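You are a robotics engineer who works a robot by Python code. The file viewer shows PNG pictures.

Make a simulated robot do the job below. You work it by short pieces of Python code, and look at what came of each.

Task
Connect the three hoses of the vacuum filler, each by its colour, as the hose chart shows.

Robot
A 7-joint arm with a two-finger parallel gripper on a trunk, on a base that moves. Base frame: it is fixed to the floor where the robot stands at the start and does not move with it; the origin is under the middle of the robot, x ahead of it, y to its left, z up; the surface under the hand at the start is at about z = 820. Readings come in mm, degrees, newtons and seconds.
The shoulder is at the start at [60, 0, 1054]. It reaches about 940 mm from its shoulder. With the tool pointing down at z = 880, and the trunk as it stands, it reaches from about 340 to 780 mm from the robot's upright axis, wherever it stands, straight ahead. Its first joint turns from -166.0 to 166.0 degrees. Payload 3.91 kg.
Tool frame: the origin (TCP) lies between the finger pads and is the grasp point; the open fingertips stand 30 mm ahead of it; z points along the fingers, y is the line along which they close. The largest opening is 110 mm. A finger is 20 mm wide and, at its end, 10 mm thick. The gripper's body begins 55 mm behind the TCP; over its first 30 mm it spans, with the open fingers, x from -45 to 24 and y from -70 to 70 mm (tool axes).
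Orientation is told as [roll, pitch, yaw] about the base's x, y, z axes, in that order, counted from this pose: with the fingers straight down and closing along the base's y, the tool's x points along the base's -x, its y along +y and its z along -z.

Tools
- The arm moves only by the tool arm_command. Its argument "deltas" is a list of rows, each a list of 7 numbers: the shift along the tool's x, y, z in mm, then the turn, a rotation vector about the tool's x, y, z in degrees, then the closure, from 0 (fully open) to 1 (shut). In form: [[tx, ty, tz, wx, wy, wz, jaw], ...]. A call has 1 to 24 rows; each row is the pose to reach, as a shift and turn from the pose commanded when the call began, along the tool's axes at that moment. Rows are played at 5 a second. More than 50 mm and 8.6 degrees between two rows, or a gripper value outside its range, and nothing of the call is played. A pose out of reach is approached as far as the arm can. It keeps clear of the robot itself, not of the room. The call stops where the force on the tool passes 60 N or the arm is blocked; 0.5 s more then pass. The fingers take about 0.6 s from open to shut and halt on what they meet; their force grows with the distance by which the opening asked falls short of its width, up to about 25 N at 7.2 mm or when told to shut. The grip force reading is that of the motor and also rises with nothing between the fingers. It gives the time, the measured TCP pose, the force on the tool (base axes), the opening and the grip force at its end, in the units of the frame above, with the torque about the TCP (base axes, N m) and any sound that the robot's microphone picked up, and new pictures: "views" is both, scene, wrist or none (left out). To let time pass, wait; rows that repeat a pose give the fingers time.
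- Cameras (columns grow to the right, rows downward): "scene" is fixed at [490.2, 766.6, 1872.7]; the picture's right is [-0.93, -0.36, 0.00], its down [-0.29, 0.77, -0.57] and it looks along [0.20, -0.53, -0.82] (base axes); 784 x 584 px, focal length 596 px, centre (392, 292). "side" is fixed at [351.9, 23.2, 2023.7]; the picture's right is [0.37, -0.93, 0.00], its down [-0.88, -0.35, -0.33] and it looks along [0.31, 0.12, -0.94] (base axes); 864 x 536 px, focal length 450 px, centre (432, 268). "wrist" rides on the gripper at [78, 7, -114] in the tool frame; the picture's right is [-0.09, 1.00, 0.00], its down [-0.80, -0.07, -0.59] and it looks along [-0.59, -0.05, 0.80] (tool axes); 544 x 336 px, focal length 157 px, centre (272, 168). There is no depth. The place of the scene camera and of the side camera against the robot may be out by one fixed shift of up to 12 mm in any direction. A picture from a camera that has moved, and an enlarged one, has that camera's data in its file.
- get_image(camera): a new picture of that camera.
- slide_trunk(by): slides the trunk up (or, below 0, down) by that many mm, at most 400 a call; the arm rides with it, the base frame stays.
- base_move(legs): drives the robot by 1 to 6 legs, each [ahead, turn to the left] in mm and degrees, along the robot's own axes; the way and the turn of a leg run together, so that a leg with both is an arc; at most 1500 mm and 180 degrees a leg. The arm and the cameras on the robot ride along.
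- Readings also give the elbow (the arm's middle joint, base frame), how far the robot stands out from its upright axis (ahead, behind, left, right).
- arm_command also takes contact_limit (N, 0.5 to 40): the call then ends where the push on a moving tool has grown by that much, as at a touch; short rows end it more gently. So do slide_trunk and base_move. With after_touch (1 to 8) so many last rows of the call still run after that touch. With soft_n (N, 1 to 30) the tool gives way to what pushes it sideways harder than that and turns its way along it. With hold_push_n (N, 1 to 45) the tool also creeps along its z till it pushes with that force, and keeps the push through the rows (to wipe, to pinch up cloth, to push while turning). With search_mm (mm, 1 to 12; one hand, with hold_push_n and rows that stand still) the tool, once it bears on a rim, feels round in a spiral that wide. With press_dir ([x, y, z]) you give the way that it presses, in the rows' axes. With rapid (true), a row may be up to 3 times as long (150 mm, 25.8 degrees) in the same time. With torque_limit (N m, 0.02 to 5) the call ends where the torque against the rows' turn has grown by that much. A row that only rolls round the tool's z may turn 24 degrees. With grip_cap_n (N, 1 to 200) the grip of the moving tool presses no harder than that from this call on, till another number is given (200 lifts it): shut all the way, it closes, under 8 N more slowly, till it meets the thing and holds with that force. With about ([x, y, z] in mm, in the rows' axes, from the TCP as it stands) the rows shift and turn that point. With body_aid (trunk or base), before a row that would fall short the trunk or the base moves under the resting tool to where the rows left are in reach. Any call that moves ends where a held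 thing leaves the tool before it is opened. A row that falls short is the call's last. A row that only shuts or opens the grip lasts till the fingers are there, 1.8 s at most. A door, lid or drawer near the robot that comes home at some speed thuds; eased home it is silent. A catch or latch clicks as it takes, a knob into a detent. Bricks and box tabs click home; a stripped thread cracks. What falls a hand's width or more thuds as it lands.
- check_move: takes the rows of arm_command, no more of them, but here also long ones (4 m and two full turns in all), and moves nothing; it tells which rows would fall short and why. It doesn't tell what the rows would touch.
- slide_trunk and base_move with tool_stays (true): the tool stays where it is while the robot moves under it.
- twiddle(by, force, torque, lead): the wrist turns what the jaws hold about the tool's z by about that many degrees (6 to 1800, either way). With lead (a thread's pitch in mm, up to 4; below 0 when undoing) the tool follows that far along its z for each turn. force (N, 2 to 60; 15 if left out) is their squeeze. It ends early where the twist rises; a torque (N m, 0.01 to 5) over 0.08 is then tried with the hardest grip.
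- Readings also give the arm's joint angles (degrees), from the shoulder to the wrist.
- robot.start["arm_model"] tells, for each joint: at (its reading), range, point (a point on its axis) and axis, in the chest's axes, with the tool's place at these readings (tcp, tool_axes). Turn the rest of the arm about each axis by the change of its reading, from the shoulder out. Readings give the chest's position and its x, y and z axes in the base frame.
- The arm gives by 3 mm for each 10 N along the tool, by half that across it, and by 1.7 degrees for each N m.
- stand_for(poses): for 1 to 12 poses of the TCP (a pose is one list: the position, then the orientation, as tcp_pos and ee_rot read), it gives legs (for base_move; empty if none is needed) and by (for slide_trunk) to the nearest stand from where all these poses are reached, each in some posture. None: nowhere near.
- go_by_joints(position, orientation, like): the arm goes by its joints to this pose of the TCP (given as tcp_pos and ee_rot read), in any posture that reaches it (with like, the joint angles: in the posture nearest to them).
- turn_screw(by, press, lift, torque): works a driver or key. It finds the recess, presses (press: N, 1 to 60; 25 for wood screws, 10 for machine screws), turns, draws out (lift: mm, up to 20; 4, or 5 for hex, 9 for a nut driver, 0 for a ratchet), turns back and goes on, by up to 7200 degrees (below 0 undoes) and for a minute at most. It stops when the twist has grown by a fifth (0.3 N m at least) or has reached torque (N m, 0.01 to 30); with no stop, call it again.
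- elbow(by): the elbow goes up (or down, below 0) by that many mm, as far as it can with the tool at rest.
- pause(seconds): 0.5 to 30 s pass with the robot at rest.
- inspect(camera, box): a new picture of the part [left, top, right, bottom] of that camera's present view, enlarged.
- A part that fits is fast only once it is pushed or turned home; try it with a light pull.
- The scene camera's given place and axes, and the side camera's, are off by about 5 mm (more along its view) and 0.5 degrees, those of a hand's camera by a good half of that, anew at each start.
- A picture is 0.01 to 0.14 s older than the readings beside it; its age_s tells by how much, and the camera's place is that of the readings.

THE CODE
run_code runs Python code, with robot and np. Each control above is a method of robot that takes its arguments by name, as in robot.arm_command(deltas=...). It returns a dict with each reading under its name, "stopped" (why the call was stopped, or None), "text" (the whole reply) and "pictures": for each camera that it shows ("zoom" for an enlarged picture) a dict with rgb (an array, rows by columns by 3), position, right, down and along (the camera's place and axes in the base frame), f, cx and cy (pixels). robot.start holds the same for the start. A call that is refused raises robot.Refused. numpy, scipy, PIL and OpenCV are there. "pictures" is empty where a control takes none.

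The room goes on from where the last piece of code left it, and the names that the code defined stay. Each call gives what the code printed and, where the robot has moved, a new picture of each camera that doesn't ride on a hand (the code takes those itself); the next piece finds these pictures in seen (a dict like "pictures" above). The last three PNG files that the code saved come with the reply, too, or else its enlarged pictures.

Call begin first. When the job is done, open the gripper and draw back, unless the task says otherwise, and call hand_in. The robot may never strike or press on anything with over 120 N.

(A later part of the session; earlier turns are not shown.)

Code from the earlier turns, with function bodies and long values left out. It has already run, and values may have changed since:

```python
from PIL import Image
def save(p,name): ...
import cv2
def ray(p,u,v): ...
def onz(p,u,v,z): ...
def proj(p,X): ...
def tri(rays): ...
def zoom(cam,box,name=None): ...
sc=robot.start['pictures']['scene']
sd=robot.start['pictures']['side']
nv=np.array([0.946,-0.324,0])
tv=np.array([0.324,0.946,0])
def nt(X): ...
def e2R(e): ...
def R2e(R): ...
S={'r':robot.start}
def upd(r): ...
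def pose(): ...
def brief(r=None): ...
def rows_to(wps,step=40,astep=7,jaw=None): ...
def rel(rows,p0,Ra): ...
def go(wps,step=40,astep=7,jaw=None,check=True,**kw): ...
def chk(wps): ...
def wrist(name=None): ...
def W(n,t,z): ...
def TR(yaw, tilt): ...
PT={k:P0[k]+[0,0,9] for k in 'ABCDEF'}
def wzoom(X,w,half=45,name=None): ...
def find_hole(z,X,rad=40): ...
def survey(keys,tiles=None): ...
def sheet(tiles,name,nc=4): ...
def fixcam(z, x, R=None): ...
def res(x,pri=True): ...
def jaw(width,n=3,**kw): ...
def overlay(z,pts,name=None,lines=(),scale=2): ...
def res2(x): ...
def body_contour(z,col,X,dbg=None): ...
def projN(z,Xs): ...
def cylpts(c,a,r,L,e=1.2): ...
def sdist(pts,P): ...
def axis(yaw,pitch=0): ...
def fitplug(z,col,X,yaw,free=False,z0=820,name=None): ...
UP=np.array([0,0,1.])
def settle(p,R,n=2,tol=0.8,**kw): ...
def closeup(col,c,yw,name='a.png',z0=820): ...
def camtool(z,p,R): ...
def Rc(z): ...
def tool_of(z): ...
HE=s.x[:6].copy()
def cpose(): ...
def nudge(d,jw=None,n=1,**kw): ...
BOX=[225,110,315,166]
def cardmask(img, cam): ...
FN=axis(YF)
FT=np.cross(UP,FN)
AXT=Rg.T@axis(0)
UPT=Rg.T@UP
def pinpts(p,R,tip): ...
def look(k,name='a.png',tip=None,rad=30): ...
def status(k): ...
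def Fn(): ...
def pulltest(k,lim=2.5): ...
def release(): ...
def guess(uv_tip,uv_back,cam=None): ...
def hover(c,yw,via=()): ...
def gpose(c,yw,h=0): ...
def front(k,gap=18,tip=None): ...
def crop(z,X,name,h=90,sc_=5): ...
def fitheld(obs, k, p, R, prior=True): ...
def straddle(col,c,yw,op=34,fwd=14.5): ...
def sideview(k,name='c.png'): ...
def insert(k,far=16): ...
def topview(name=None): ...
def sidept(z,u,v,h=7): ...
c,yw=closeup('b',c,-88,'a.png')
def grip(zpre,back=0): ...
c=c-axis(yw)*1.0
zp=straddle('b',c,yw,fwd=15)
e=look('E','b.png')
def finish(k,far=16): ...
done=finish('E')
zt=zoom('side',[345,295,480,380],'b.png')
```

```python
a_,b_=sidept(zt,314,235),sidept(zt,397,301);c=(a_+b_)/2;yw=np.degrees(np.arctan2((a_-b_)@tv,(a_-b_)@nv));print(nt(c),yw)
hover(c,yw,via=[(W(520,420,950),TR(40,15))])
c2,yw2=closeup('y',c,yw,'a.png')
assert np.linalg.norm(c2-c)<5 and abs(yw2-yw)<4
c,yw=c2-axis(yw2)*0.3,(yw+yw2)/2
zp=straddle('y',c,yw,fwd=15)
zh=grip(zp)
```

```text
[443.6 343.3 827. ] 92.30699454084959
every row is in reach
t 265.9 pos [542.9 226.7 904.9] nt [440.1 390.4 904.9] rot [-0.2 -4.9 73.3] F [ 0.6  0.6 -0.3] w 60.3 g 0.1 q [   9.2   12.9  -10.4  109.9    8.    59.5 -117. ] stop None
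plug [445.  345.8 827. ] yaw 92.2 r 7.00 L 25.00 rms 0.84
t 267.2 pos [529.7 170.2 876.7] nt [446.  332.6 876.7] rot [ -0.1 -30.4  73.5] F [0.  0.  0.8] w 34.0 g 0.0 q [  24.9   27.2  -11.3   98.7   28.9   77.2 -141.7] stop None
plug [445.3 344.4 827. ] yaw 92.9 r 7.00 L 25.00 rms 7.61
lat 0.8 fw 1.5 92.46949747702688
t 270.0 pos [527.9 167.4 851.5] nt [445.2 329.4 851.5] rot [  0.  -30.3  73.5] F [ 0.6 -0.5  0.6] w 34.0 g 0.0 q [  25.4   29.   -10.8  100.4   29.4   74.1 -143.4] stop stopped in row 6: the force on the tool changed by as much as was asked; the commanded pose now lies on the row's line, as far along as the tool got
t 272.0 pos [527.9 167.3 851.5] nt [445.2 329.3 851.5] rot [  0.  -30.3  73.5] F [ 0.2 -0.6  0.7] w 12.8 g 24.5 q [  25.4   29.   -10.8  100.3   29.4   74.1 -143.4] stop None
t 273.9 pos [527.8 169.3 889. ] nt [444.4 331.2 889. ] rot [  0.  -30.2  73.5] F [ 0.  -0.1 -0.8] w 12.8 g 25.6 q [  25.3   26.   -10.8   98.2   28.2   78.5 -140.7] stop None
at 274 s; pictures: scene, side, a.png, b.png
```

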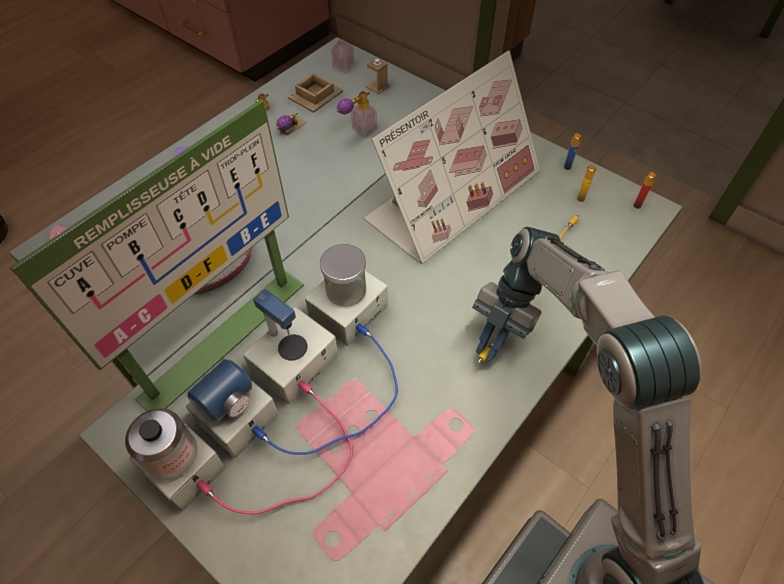

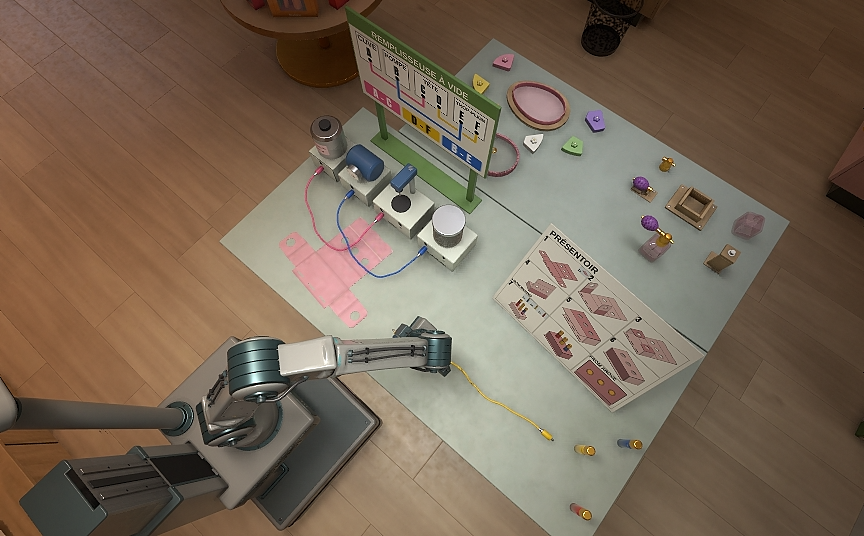

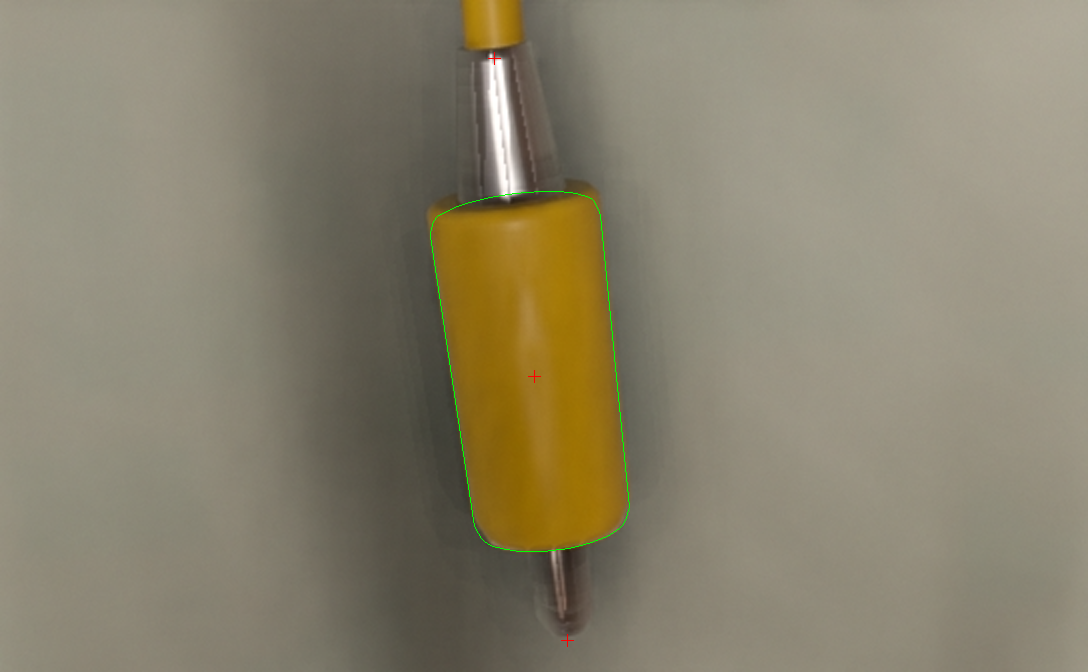

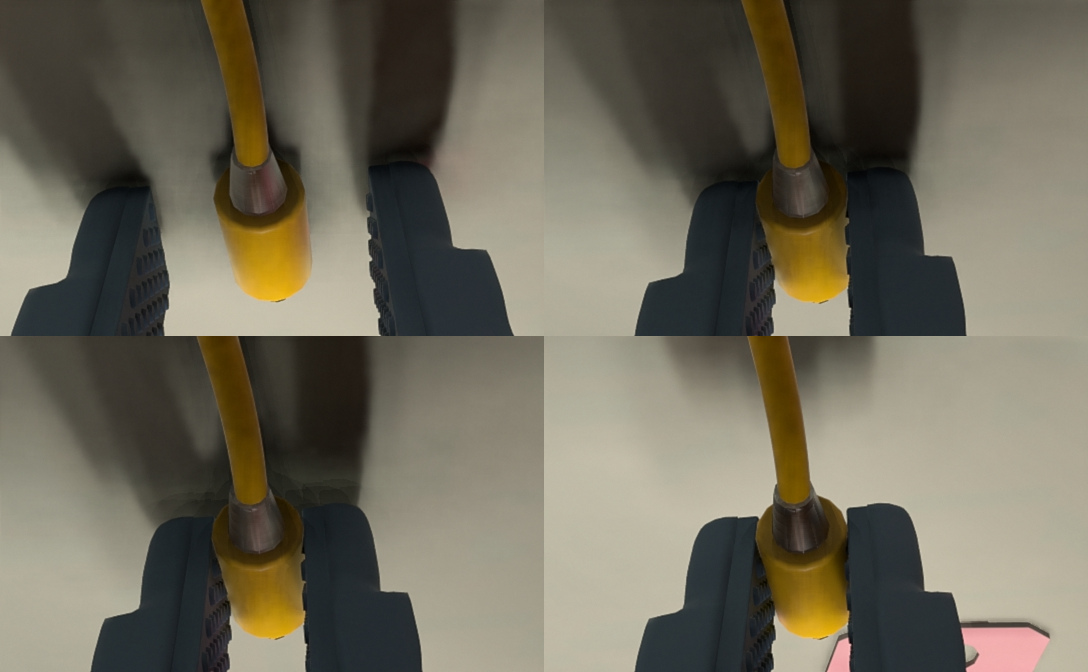

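```python
TIP=AXT*37.8+UPT*-24.8
r=go([(W(470,410,910),TR(75,30)),(W(535,510,915),TR(35,30)),(W(585,542,900),TR(8,30)),front('D',24)],step=12,astep=4);brief()
e=look('D','a.png')
nudge(FN*(e[0]-13)+FT*e[1]+UP*e[2],n=2)
e=look('D','b.png');cs=sideview('D')
```

```text
t 280.5 pos [757.  315.6 883.7] nt [613.9 543.8 883.7] rot [ -0.1 -30.1 -18. ] F [0.1 0.1 0. ] w 12.8 g 25.1 q [-23.4  24.  -24.2 104.3  21.4  24.6 -15.6] stop None
hole [676.  546.9 859.4] gap 23.7 lat -0.1 up 0.2 | by readings [23.7 -1.2  0.6] [ -0.  -30.  -18.1]
hole [676.1 545.2 860. ] gap 13.8 lat 0.3 up 1.0 | by readings [13.8  1.   1. ] [ -0.  -29.9 -18.1]
per mm (n,t,z): [array([ 6.9, -7.4]), array([-8. , -6.1]), array([-0.7, -4.4])]
at 281 s; pictures: scene, side, a.png, b.png, c.png
```

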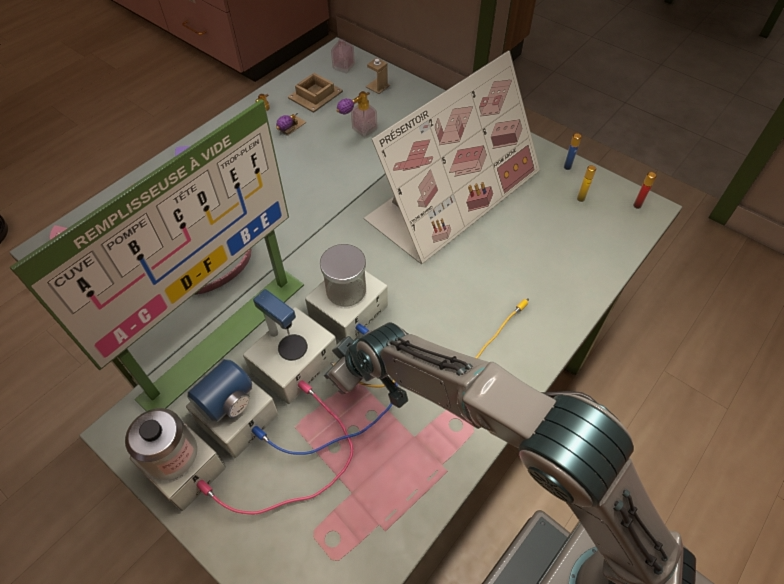

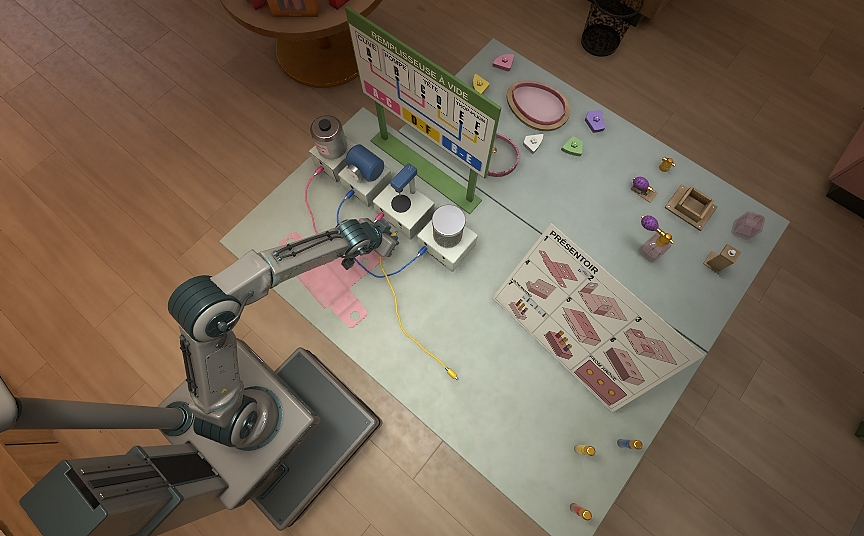

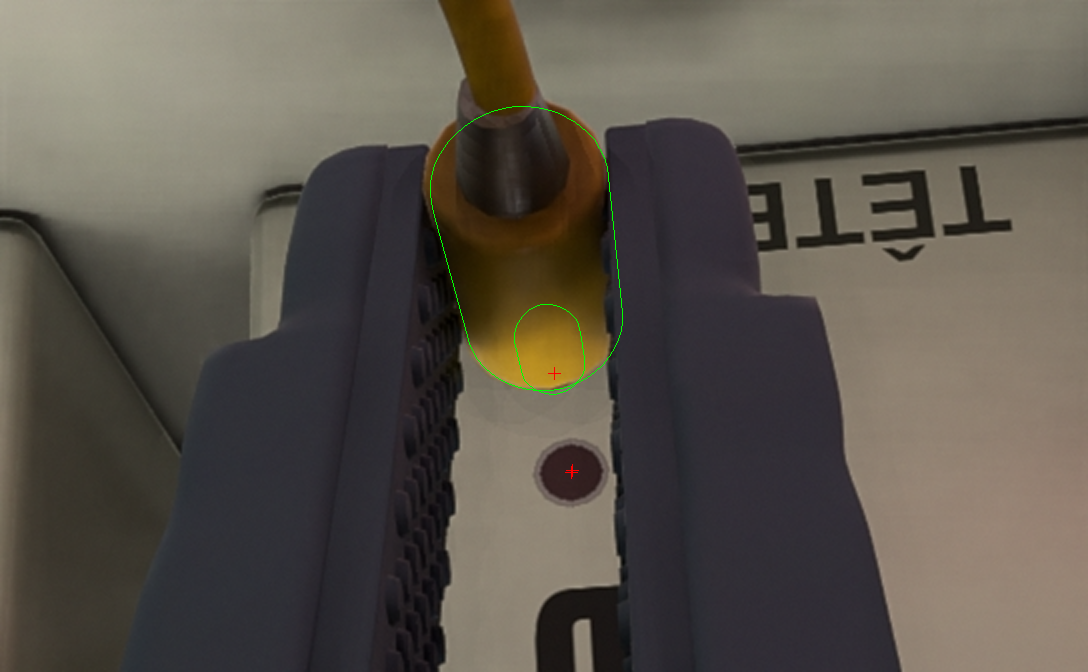

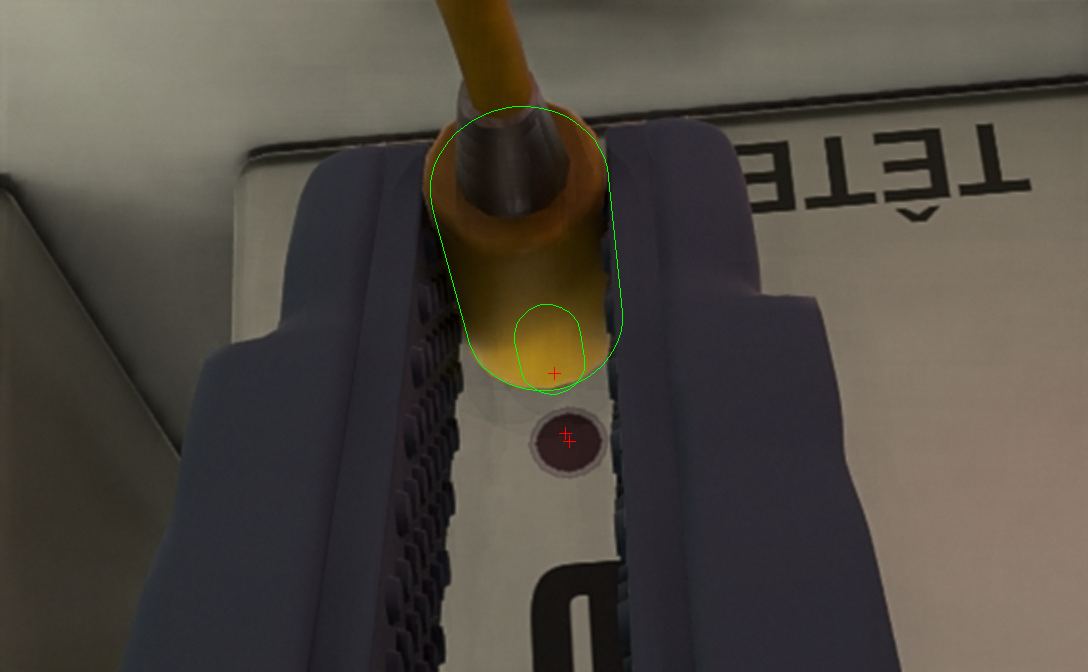

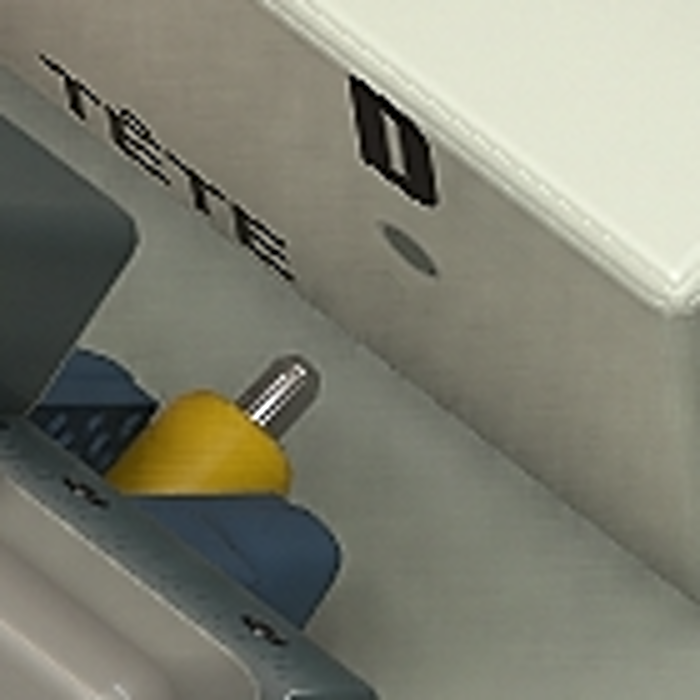

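```python
nudge(FN*8+FT*0.2+UP*0.8,n=2)
done=finish('D');print(done)
zt=zoom('side',[380,320,515,405],'b.png')
```

```text
depth 9.9 lat 0.0 up -1.1 F(n,t,z) [-1.   2.7  0.3] w 12.8 []
depth 10.6 lat 0.9 up -1.0 F(n,t,z) [-3.9  1.6  1. ] w 12.8 ['heard: snap']
depth 10.7 lat 0.7 up -1.2 F(n,t,z) [-5.7  1.6 -1.5] w 12.8 []
depth 10.7 lat 0.6 up -1.2 F(n,t,z) [-6.5  3.9 -0.1] w 12.8 []
depth 10.1 lat 0.7 up -2.0 F(n,t,z) [-12.6   3.4   0.9] w 12.8 []
True
per mm (n,t,z): [array([ 6.9, -7.4]), array([-8. , -6.1]), array([-0.7, -4.4])]
depth 11.0 lat 0.2 up -1.7 F(n,t,z) [2.9 2.5 0.1] w 12.8 []
pull [-1.8  0.   2.9]
depth 10.9 lat 0.3 up -1.7 F(n,t,z) [0.1 3.6 0.6] w 12.8 []
t 292.8 pos [791.5 305.6 882.9] nt [649.7 545.5 882.9] rot [  0.  -30.  -18.4] F [0.5 0.  0.1] w 33.7 g 0.1 q [-22.3  29.  -24.6  96.9  23.9  27.8 -16.7] stop None
t 294.9 pos [751.  317.3 943. ] nt [607.6 543.5 943. ] rot [  0.1 -30.1 -18.1] F [0.4 0.5 0.1] w 33.7 g 0.1 q [-27.5  19.5 -29.1 101.   17.5  32.5 -12. ] stop None
True
at 295 s; pictures: scene, side, c.png, a.png, b.png
```

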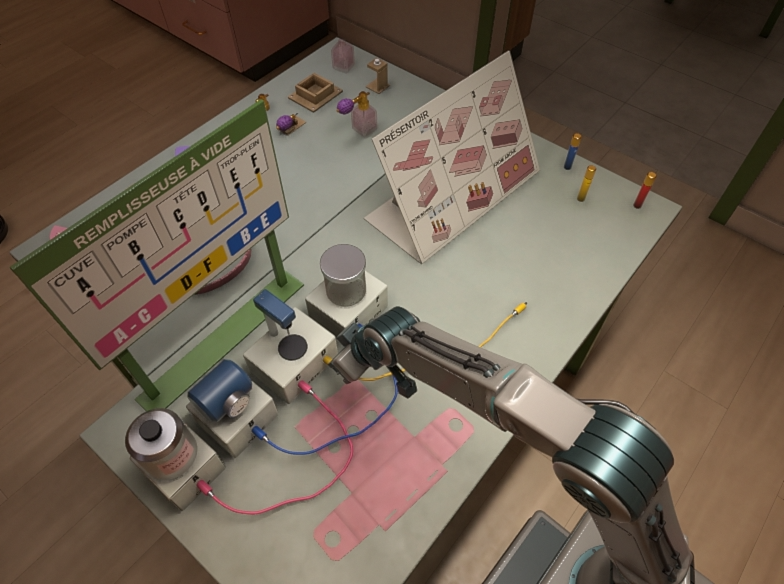

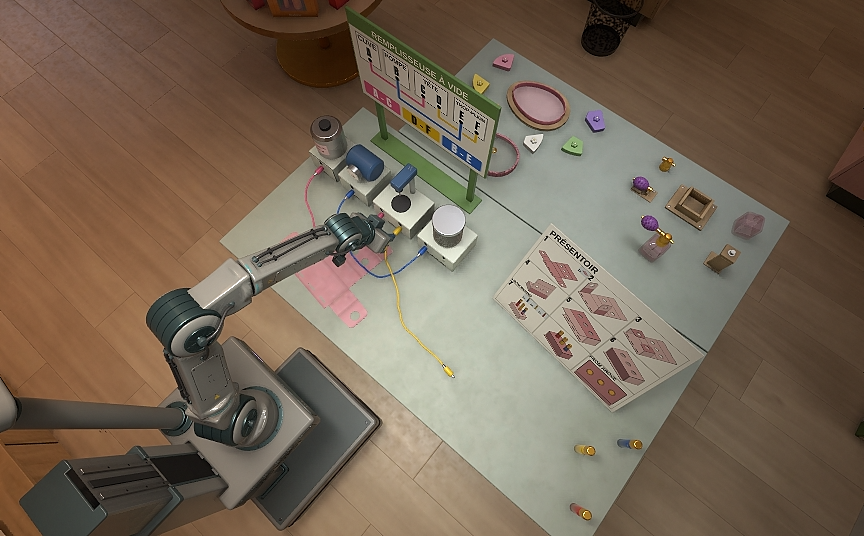

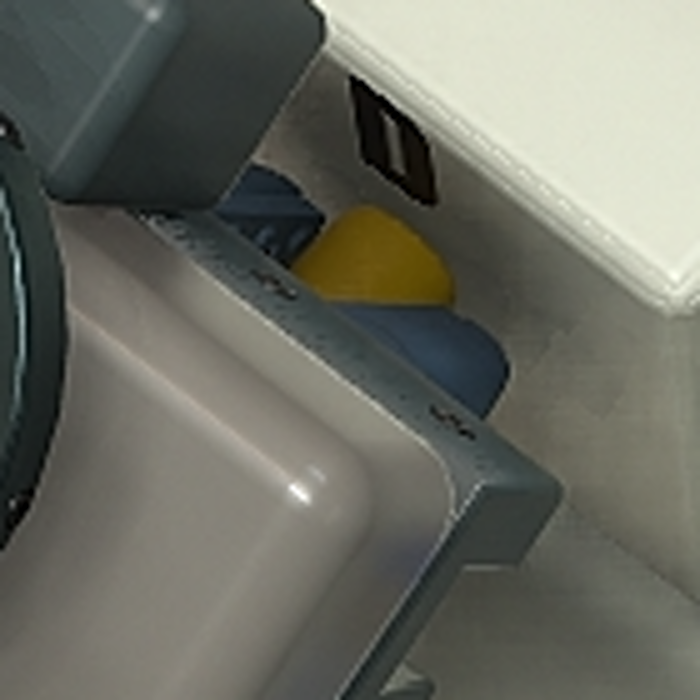

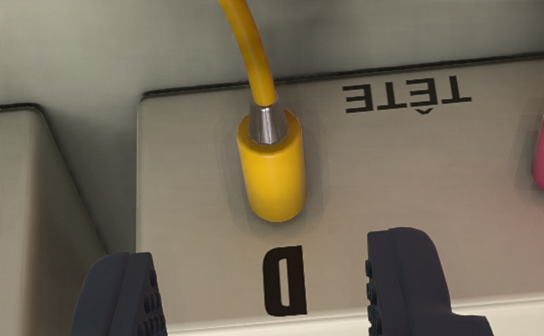

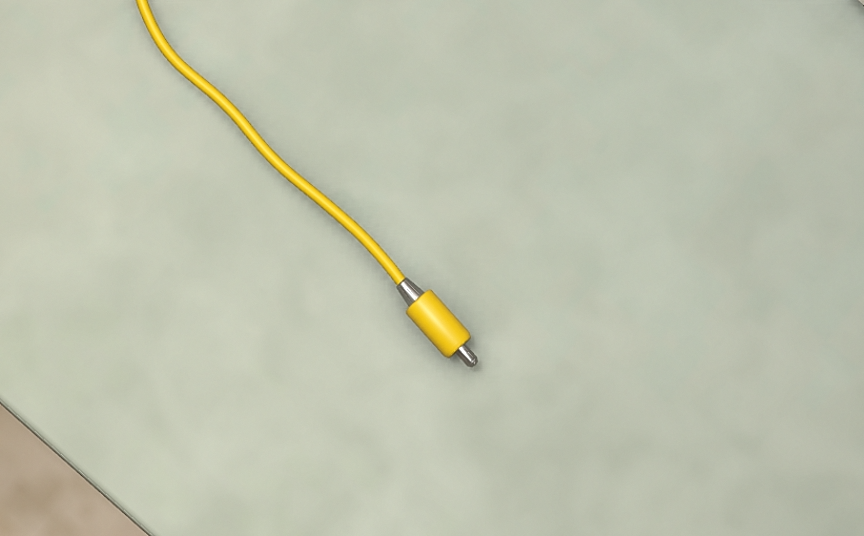

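```python
a_,b_=sidept(zt,476,365),sidept(zt,401,282);c=(a_+b_)/2;yw=np.degrees(np.arctan2((a_-b_)@tv,(a_-b_)@nv));print(nt(c),yw)
hover(c,yw,via=[(W(510,350,960),TR(-45,15))])
c2,yw2=closeup('y',c,yw,'a.png')
assert np.linalg.norm(c2-c)<7 and abs(yw2-yw)<4
c,yw=c2-axis(yw2)*0.3,(yw+yw2)/2
zp=straddle('y',c,yw,fwd=15)
zh=grip(zp,15);print(S['r']['elbow'])
```

```text
[459.1 187.7 827. ] -97.29339324976621
every row is in reach
t 298.4 pos [473.7 -13.8 904.4] nt [452.6 140.4 904.4] rot [  -0.1   -5.1 -116.4] F [ 0.9 -0.3  0.2] w 59.7 g 0.2 q [  6.   39.5 -52.8  83.8  28.9  68.5  35.1] stop None
plug [460.2 186.6 827. ] yaw -97.5 r 7.00 L 25.00 rms 0.84
t 299.7 pos [505.1  40.3 877.2] nt [464.8 201.8 877.2] rot [  -0.2  -29.9 -116.2] F [-0.5 -0.6  0.4] w 33.6 g 0.0 q [-21.8  42.8 -67.5 101.8  18.   44.2  51.3] stop None
plug [459.7 188.  827. ] yaw -97.1 r 7.00 L 25.00 rms 8.23
lat 0.5 fw 0.8 -97.39162088782186
t 302.7 pos [500.   42.2 851.2] nt [459.3 201.9 851.2] rot [  -0.1  -29.9 -116.2] F [-0.9 -0.3  0.2] w 33.6 g 0.0 q [-20.8  44.2 -65.4 104.1  19.3  40.7  51.2] stop stopped in row 7: the force on the tool changed by as much as was asked; the commanded pose now lies on the row's line, as far along as the tool got
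t 304.6 pos [500.   42.4 851.1] nt [459.3 202.1 851.1] rot [   0.2  -30.3 -116.4] F [0.  1.5 0.3] w 13.0 g 24.9 q [-21.1  44.2 -65.6 104.4  19.4  40.1  51.4] stop None
t 306.5 pos [506.6  55.8 886.9] nt [461.2 216.9 886.9] rot [   0.2  -30.3 -116.4] F [ 0.2 -0.2 -0.4] w 13.0 g 24.8 q [-25.2  41.7 -69.4 103.3  16.9  44.7  52.9] stop None
[460.1, 468.7, 1178.6]
at 306 s; pictures: scene, side, a.png, b.png
```

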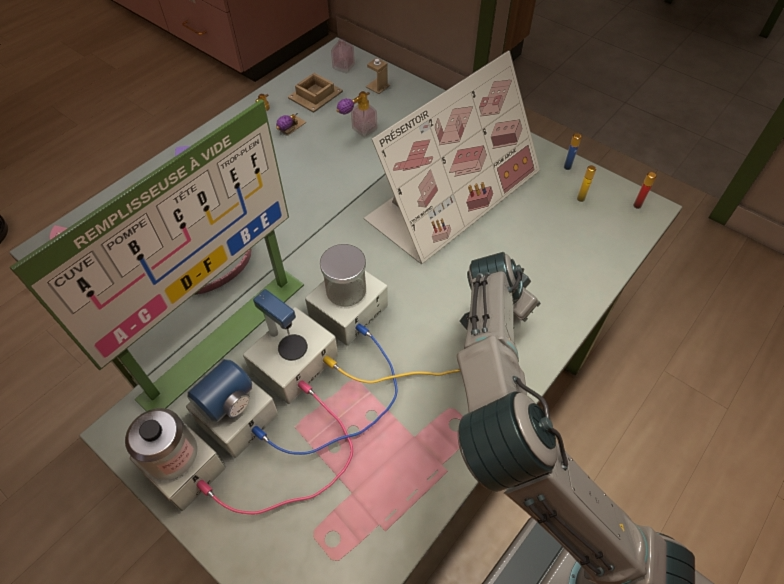

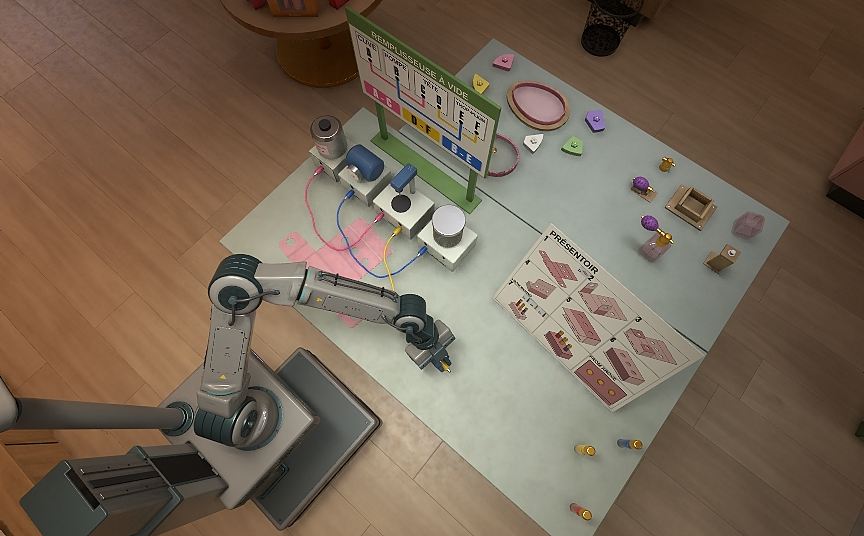

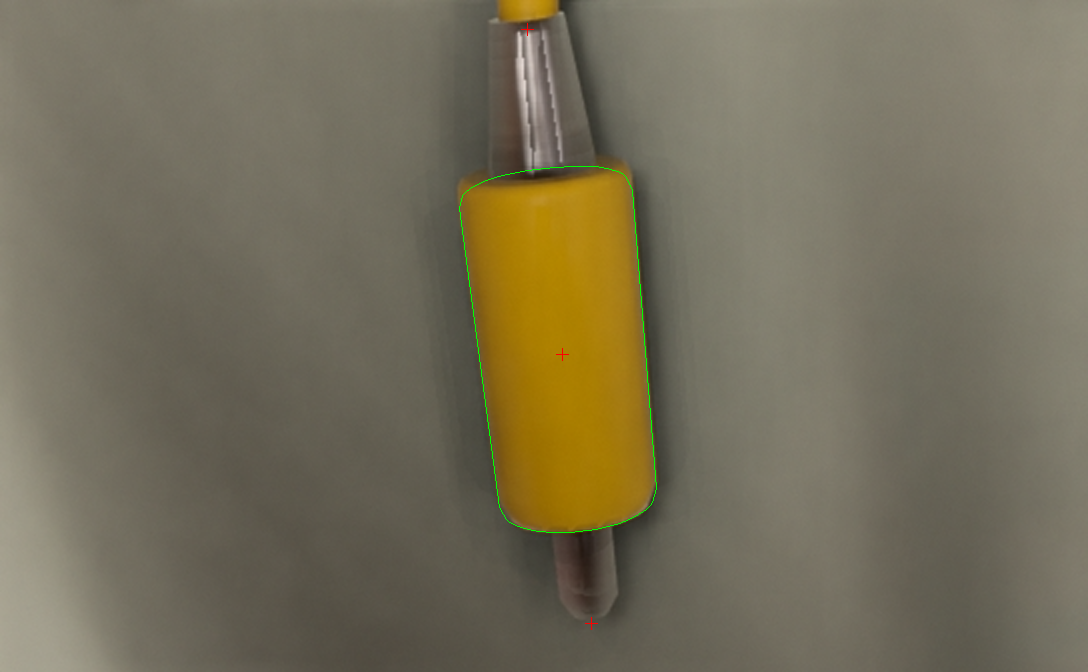

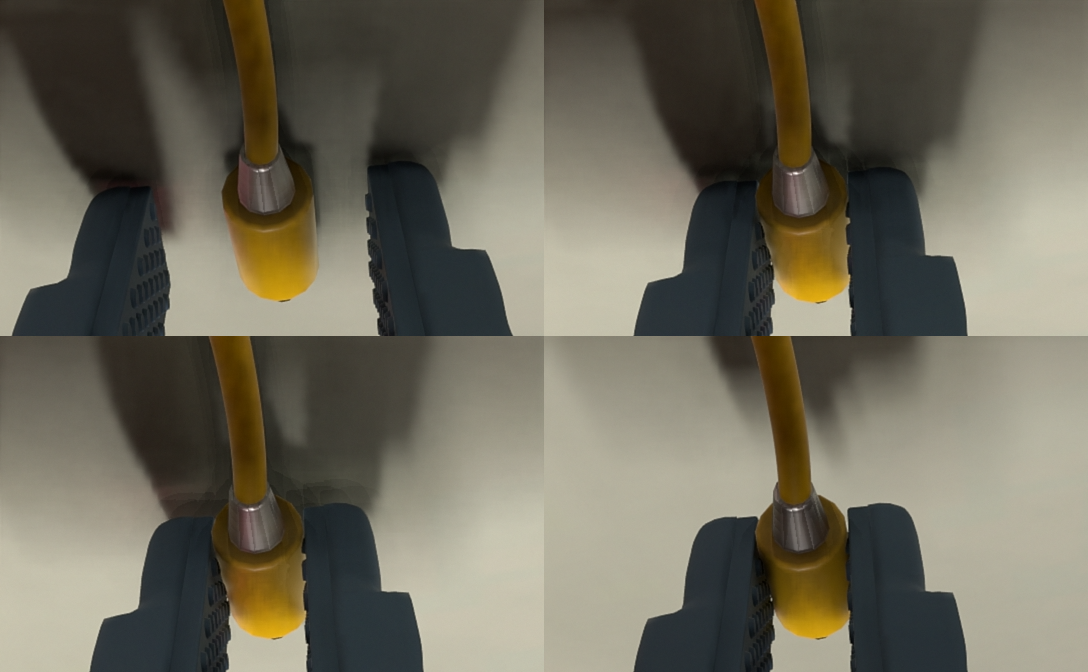

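```python
TIP=AXT*37.6+UPT*-24.8
r=go([(W(500,270,892),TR(-60,30)),(W(560,350,890),TR(-20,30)),front('F',24)],step=12,astep=4);brief()
e=look('F','a.png')
nudge(FN*(e[0]-13)+FT*e[1]+UP*e[2],n=2)
e=look('F','b.png');cs=sideview('F')
```

```text
t 312.6 pos [709.  166.3 886.3] nt [616.8 387.  886.3] rot [  0.2 -29.9 -18.1] F [-0.3  0.3  0. ] w 13.0 g 24.8 q [  6.7  25.   -9.7 100.   26.6  28.8 -37.1] stop None
hole [678.1 387.7 859.5] gap 23.9 lat -0.0 up -1.5 | by readings [23.9  0.3 -0.6] [  0.2 -29.9 -18.1]
hole [678.  388.3 859.5] gap 13.4 lat -0.4 up -0.7 | by readings [13.4 -0.7  0.2] [  0.3 -29.8 -18.3]
per mm (n,t,z): [array([ 6.8, -7.8]), array([-8.4, -6.5]), array([ 0.3, -3.8])]
at 313 s; pictures: scene, side, a.png, b.png, c.png
```

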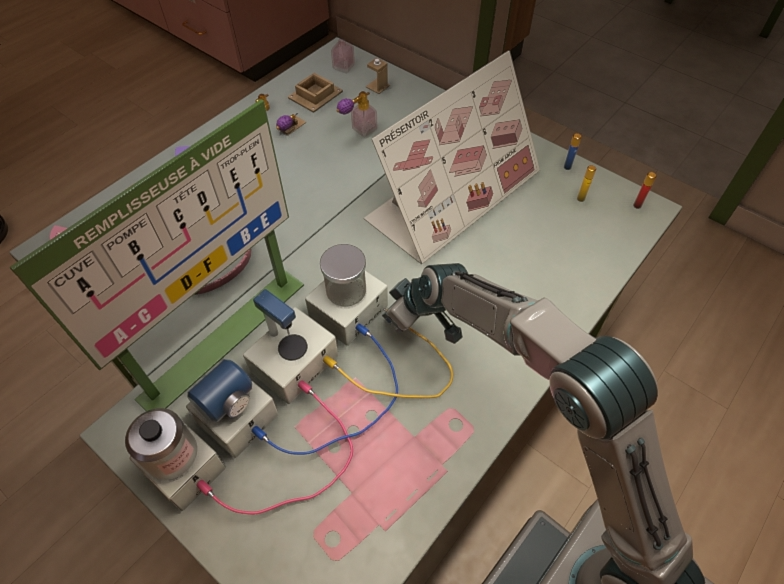

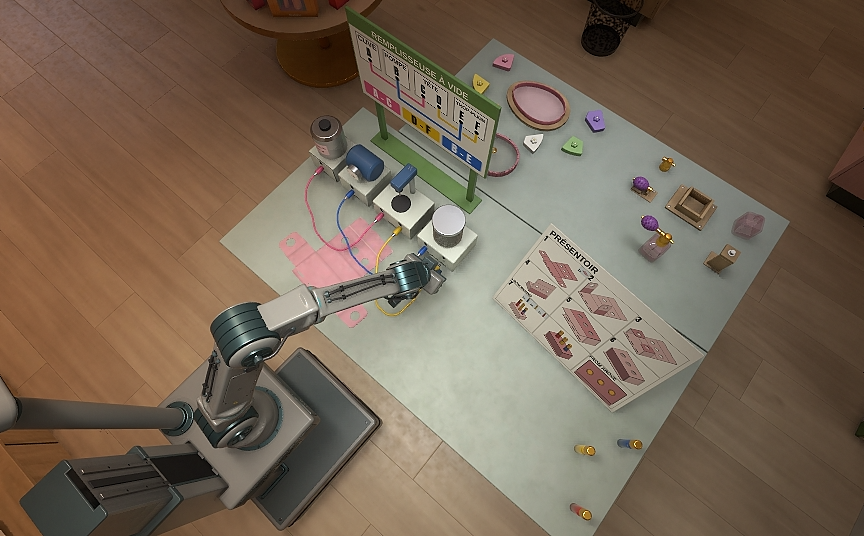

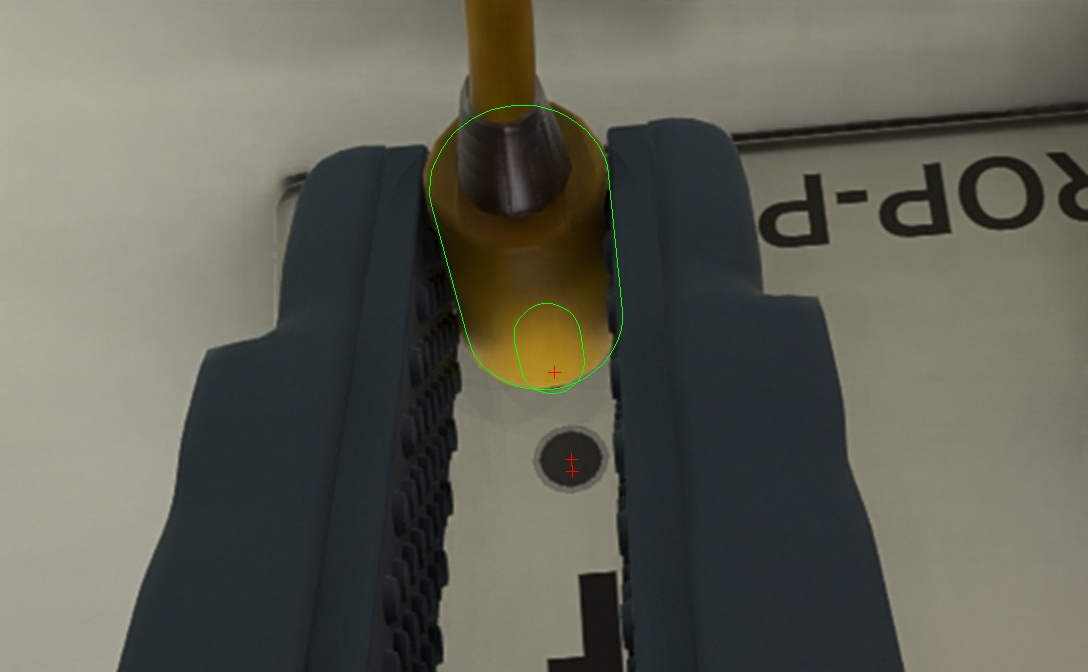

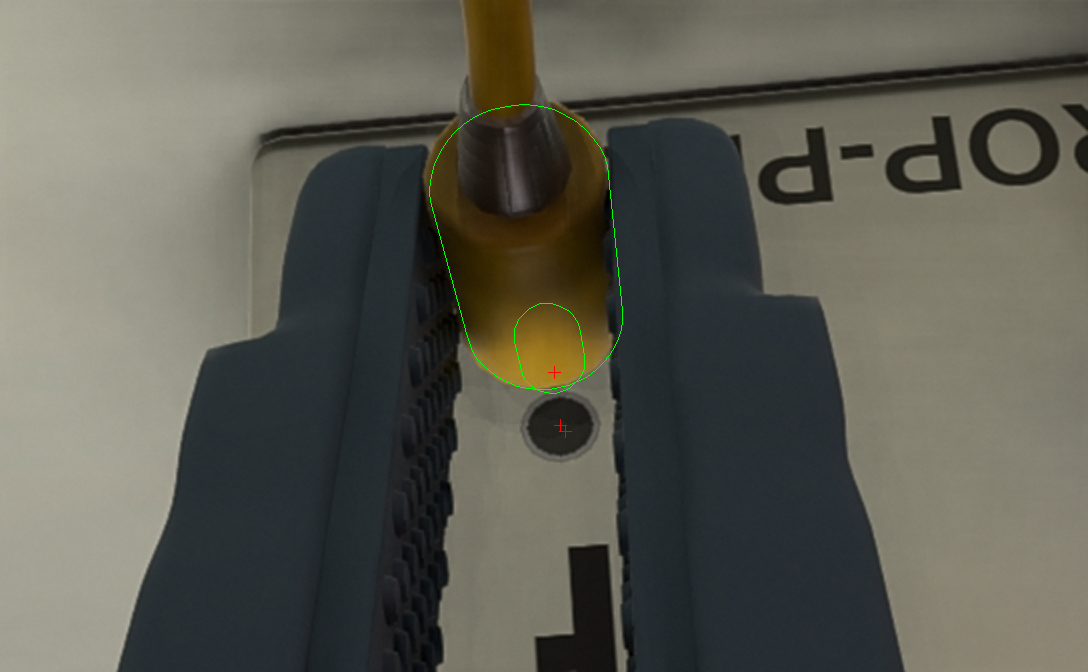

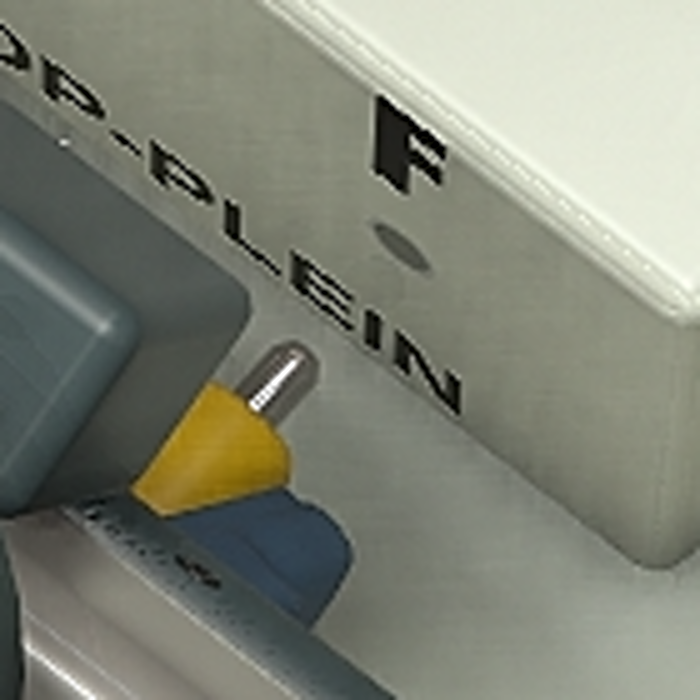

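```python
nudge(FN*7-FT*0.4-UP*0.1,n=2)
done=finish('F');print(done)
if done:
    go([(W(520,380,1000),TR(0,25)),(W(360,200,1100),TR(0,5))],jaw=0.0);brief()
    zoom('scene',[170,290,480,540],'a.png');zoom('side',[285,150,465,290],'b.png');topview('c.png')
```

```text
depth 9.5 lat 0.0 up -2.0 F(n,t,z) [-2.1  0.5 -1.4] w 13.0 ['heard: snap']
depth 9.5 lat 0.1 up -2.1 F(n,t,z) [-4.8 -0.  -1.1] w 13.0 []
depth 9.2 lat 0.1 up -2.3 F(n,t,z) [-9.1  1.3 -0.4] w 13.0 []
True
per mm (n,t,z): [array([ 6.8, -7.8]), array([-8.4, -6.5]), array([ 0.3, -3.8])]
depth 9.4 lat -0.6 up -2.3 F(n,t,z) [ 2.9 -0.6 -1.1] w 13.0 []
pull [-0.5  2.2  2.9]
depth 9.5 lat -0.6 up -2.3 F(n,t,z) [-0.1  0.1  0.6] w 13.0 []
t 323.4 pos [740.5 155.8 882.6] nt [650.  387.3 882.6] rot [  0.2 -30.  -18.2] F [ 0.   0.1 -0.8] w 34.0 g 0.2 q [  5.7  29.7 -10.3  92.9  25.6  31.1 -34.3] stop None
t 325.3 pos [700.7 168.1 944. ] nt [608.4 386.  944. ] rot [  0.2 -30.  -18.2] F [ 1.  -0.2  0.2] w 34.0 g 0.0 q [  4.8  20.3 -12.3  97.2  22.5  36.  -32.5] stop None
True
t 327.8 pos [ 403.6   70.  1101.1] nt [ 359.1  197.  1101.1] rot [  0.4  -5.1 -18.6] F [ 0.3 -0.8  0.4] w 110.0 g 0.0 q [ 21.8  10.  -27.2  81.7   8.7  86.3 -50.3] stop None
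at 328 s; pictures: scene, side, a.png, b.png, c.png
```

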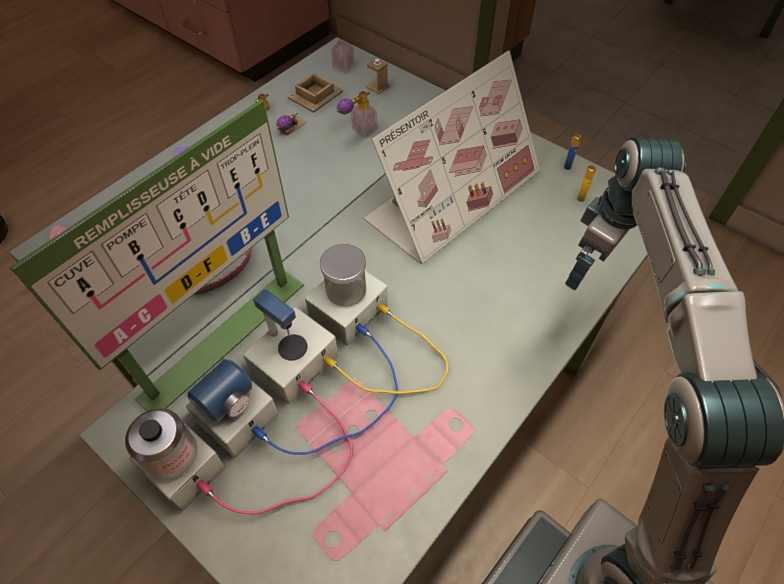

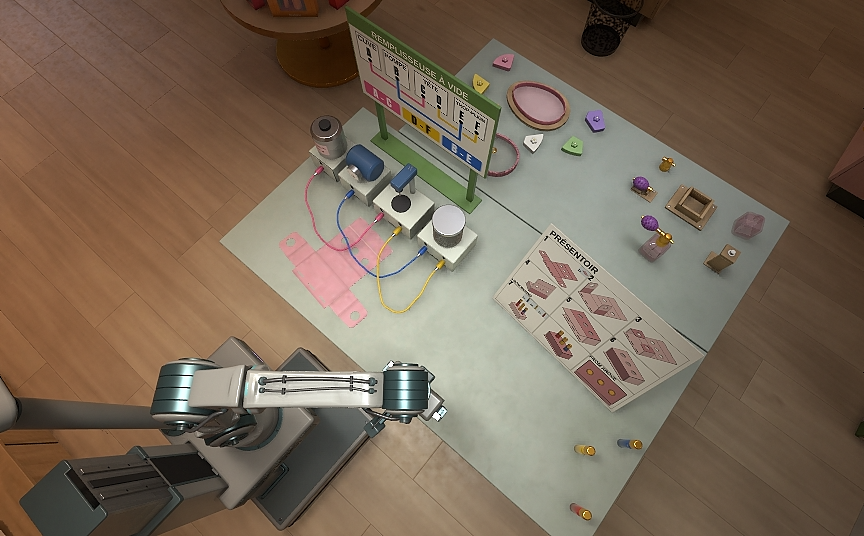

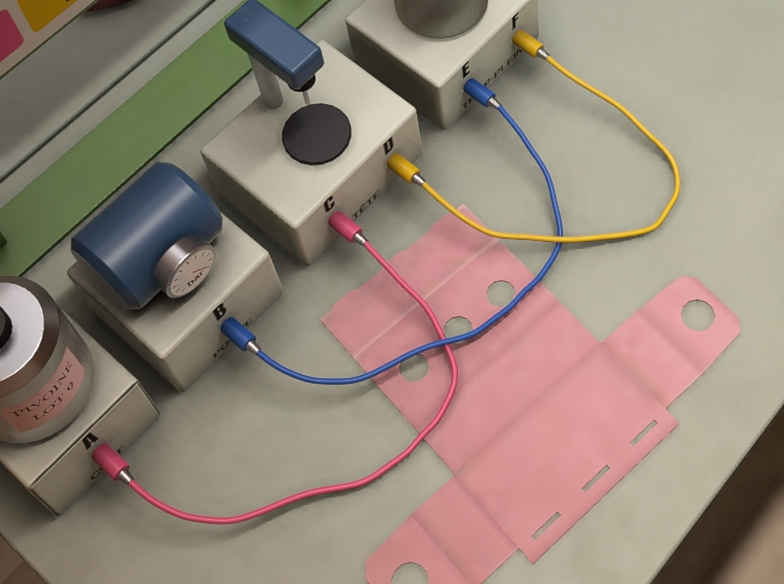

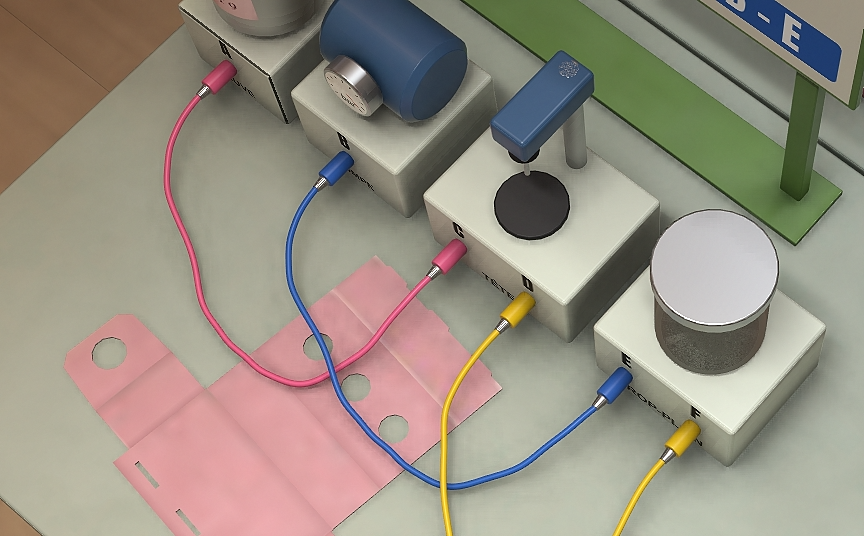

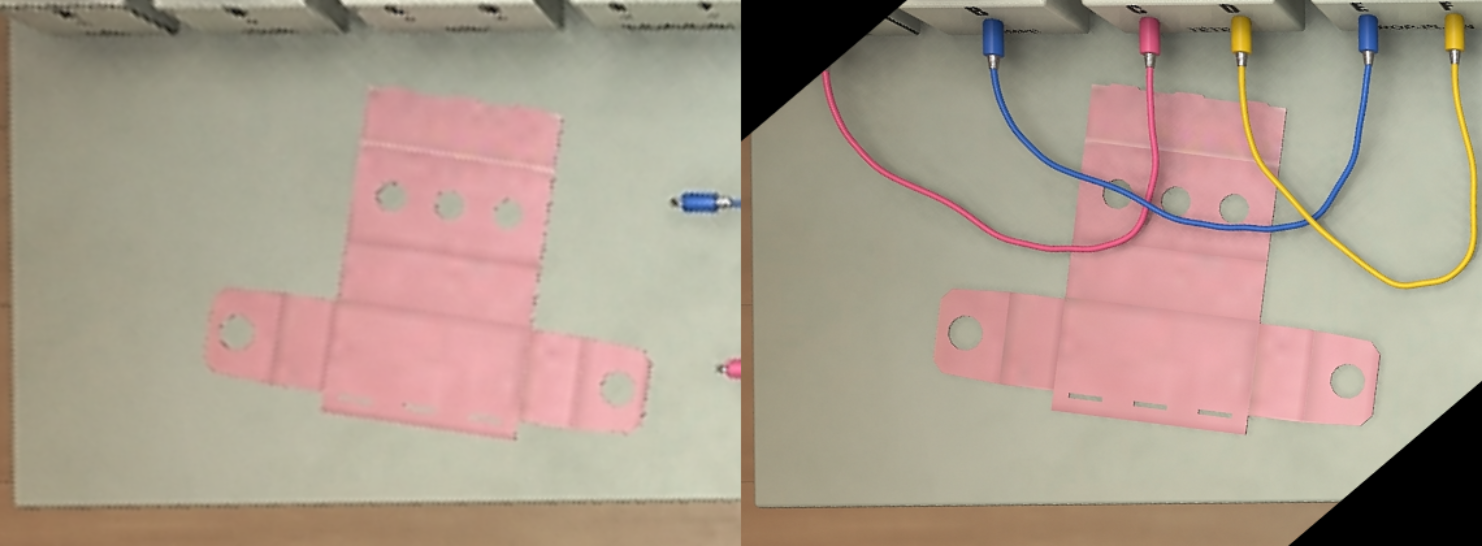

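```python
go([(W(330,300,1150),TR(0,0))]);r=upd(robot.pause(seconds=5));print([l for l in r['text'].split('\n') if 'heard' in l])
T=[]
for cam,cm in(('side',sd),('scene',sc)):
    for k in 'ABCDEF':
        uv=proj(cm,PT[k]-FN*15);z=zoom(cam,[*(uv-[65,45]),*(uv+[65,45])])
        u,v=proj(z,PT[k]-FN*15).astype(int);h=60 if cam=='side' else 100
        T.append(cv2.resize(z['rgb'][v-h:v+h,u-h:u+h],(260,260),interpolation=cv2.INTER_CUBIC))
sheet(T,'a.png',6)
now=robot.get_image(camera='scene')['pictures']['scene']['rgb']
Image.fromarray(np.clip(np.abs(now.astype(int)-sc['rgb'].astype(int))*3,0,255).astype(np.uint8)).save('b.png')
```

```text
[]
at 334 s; pictures: scene, side, a.png, b.png
```

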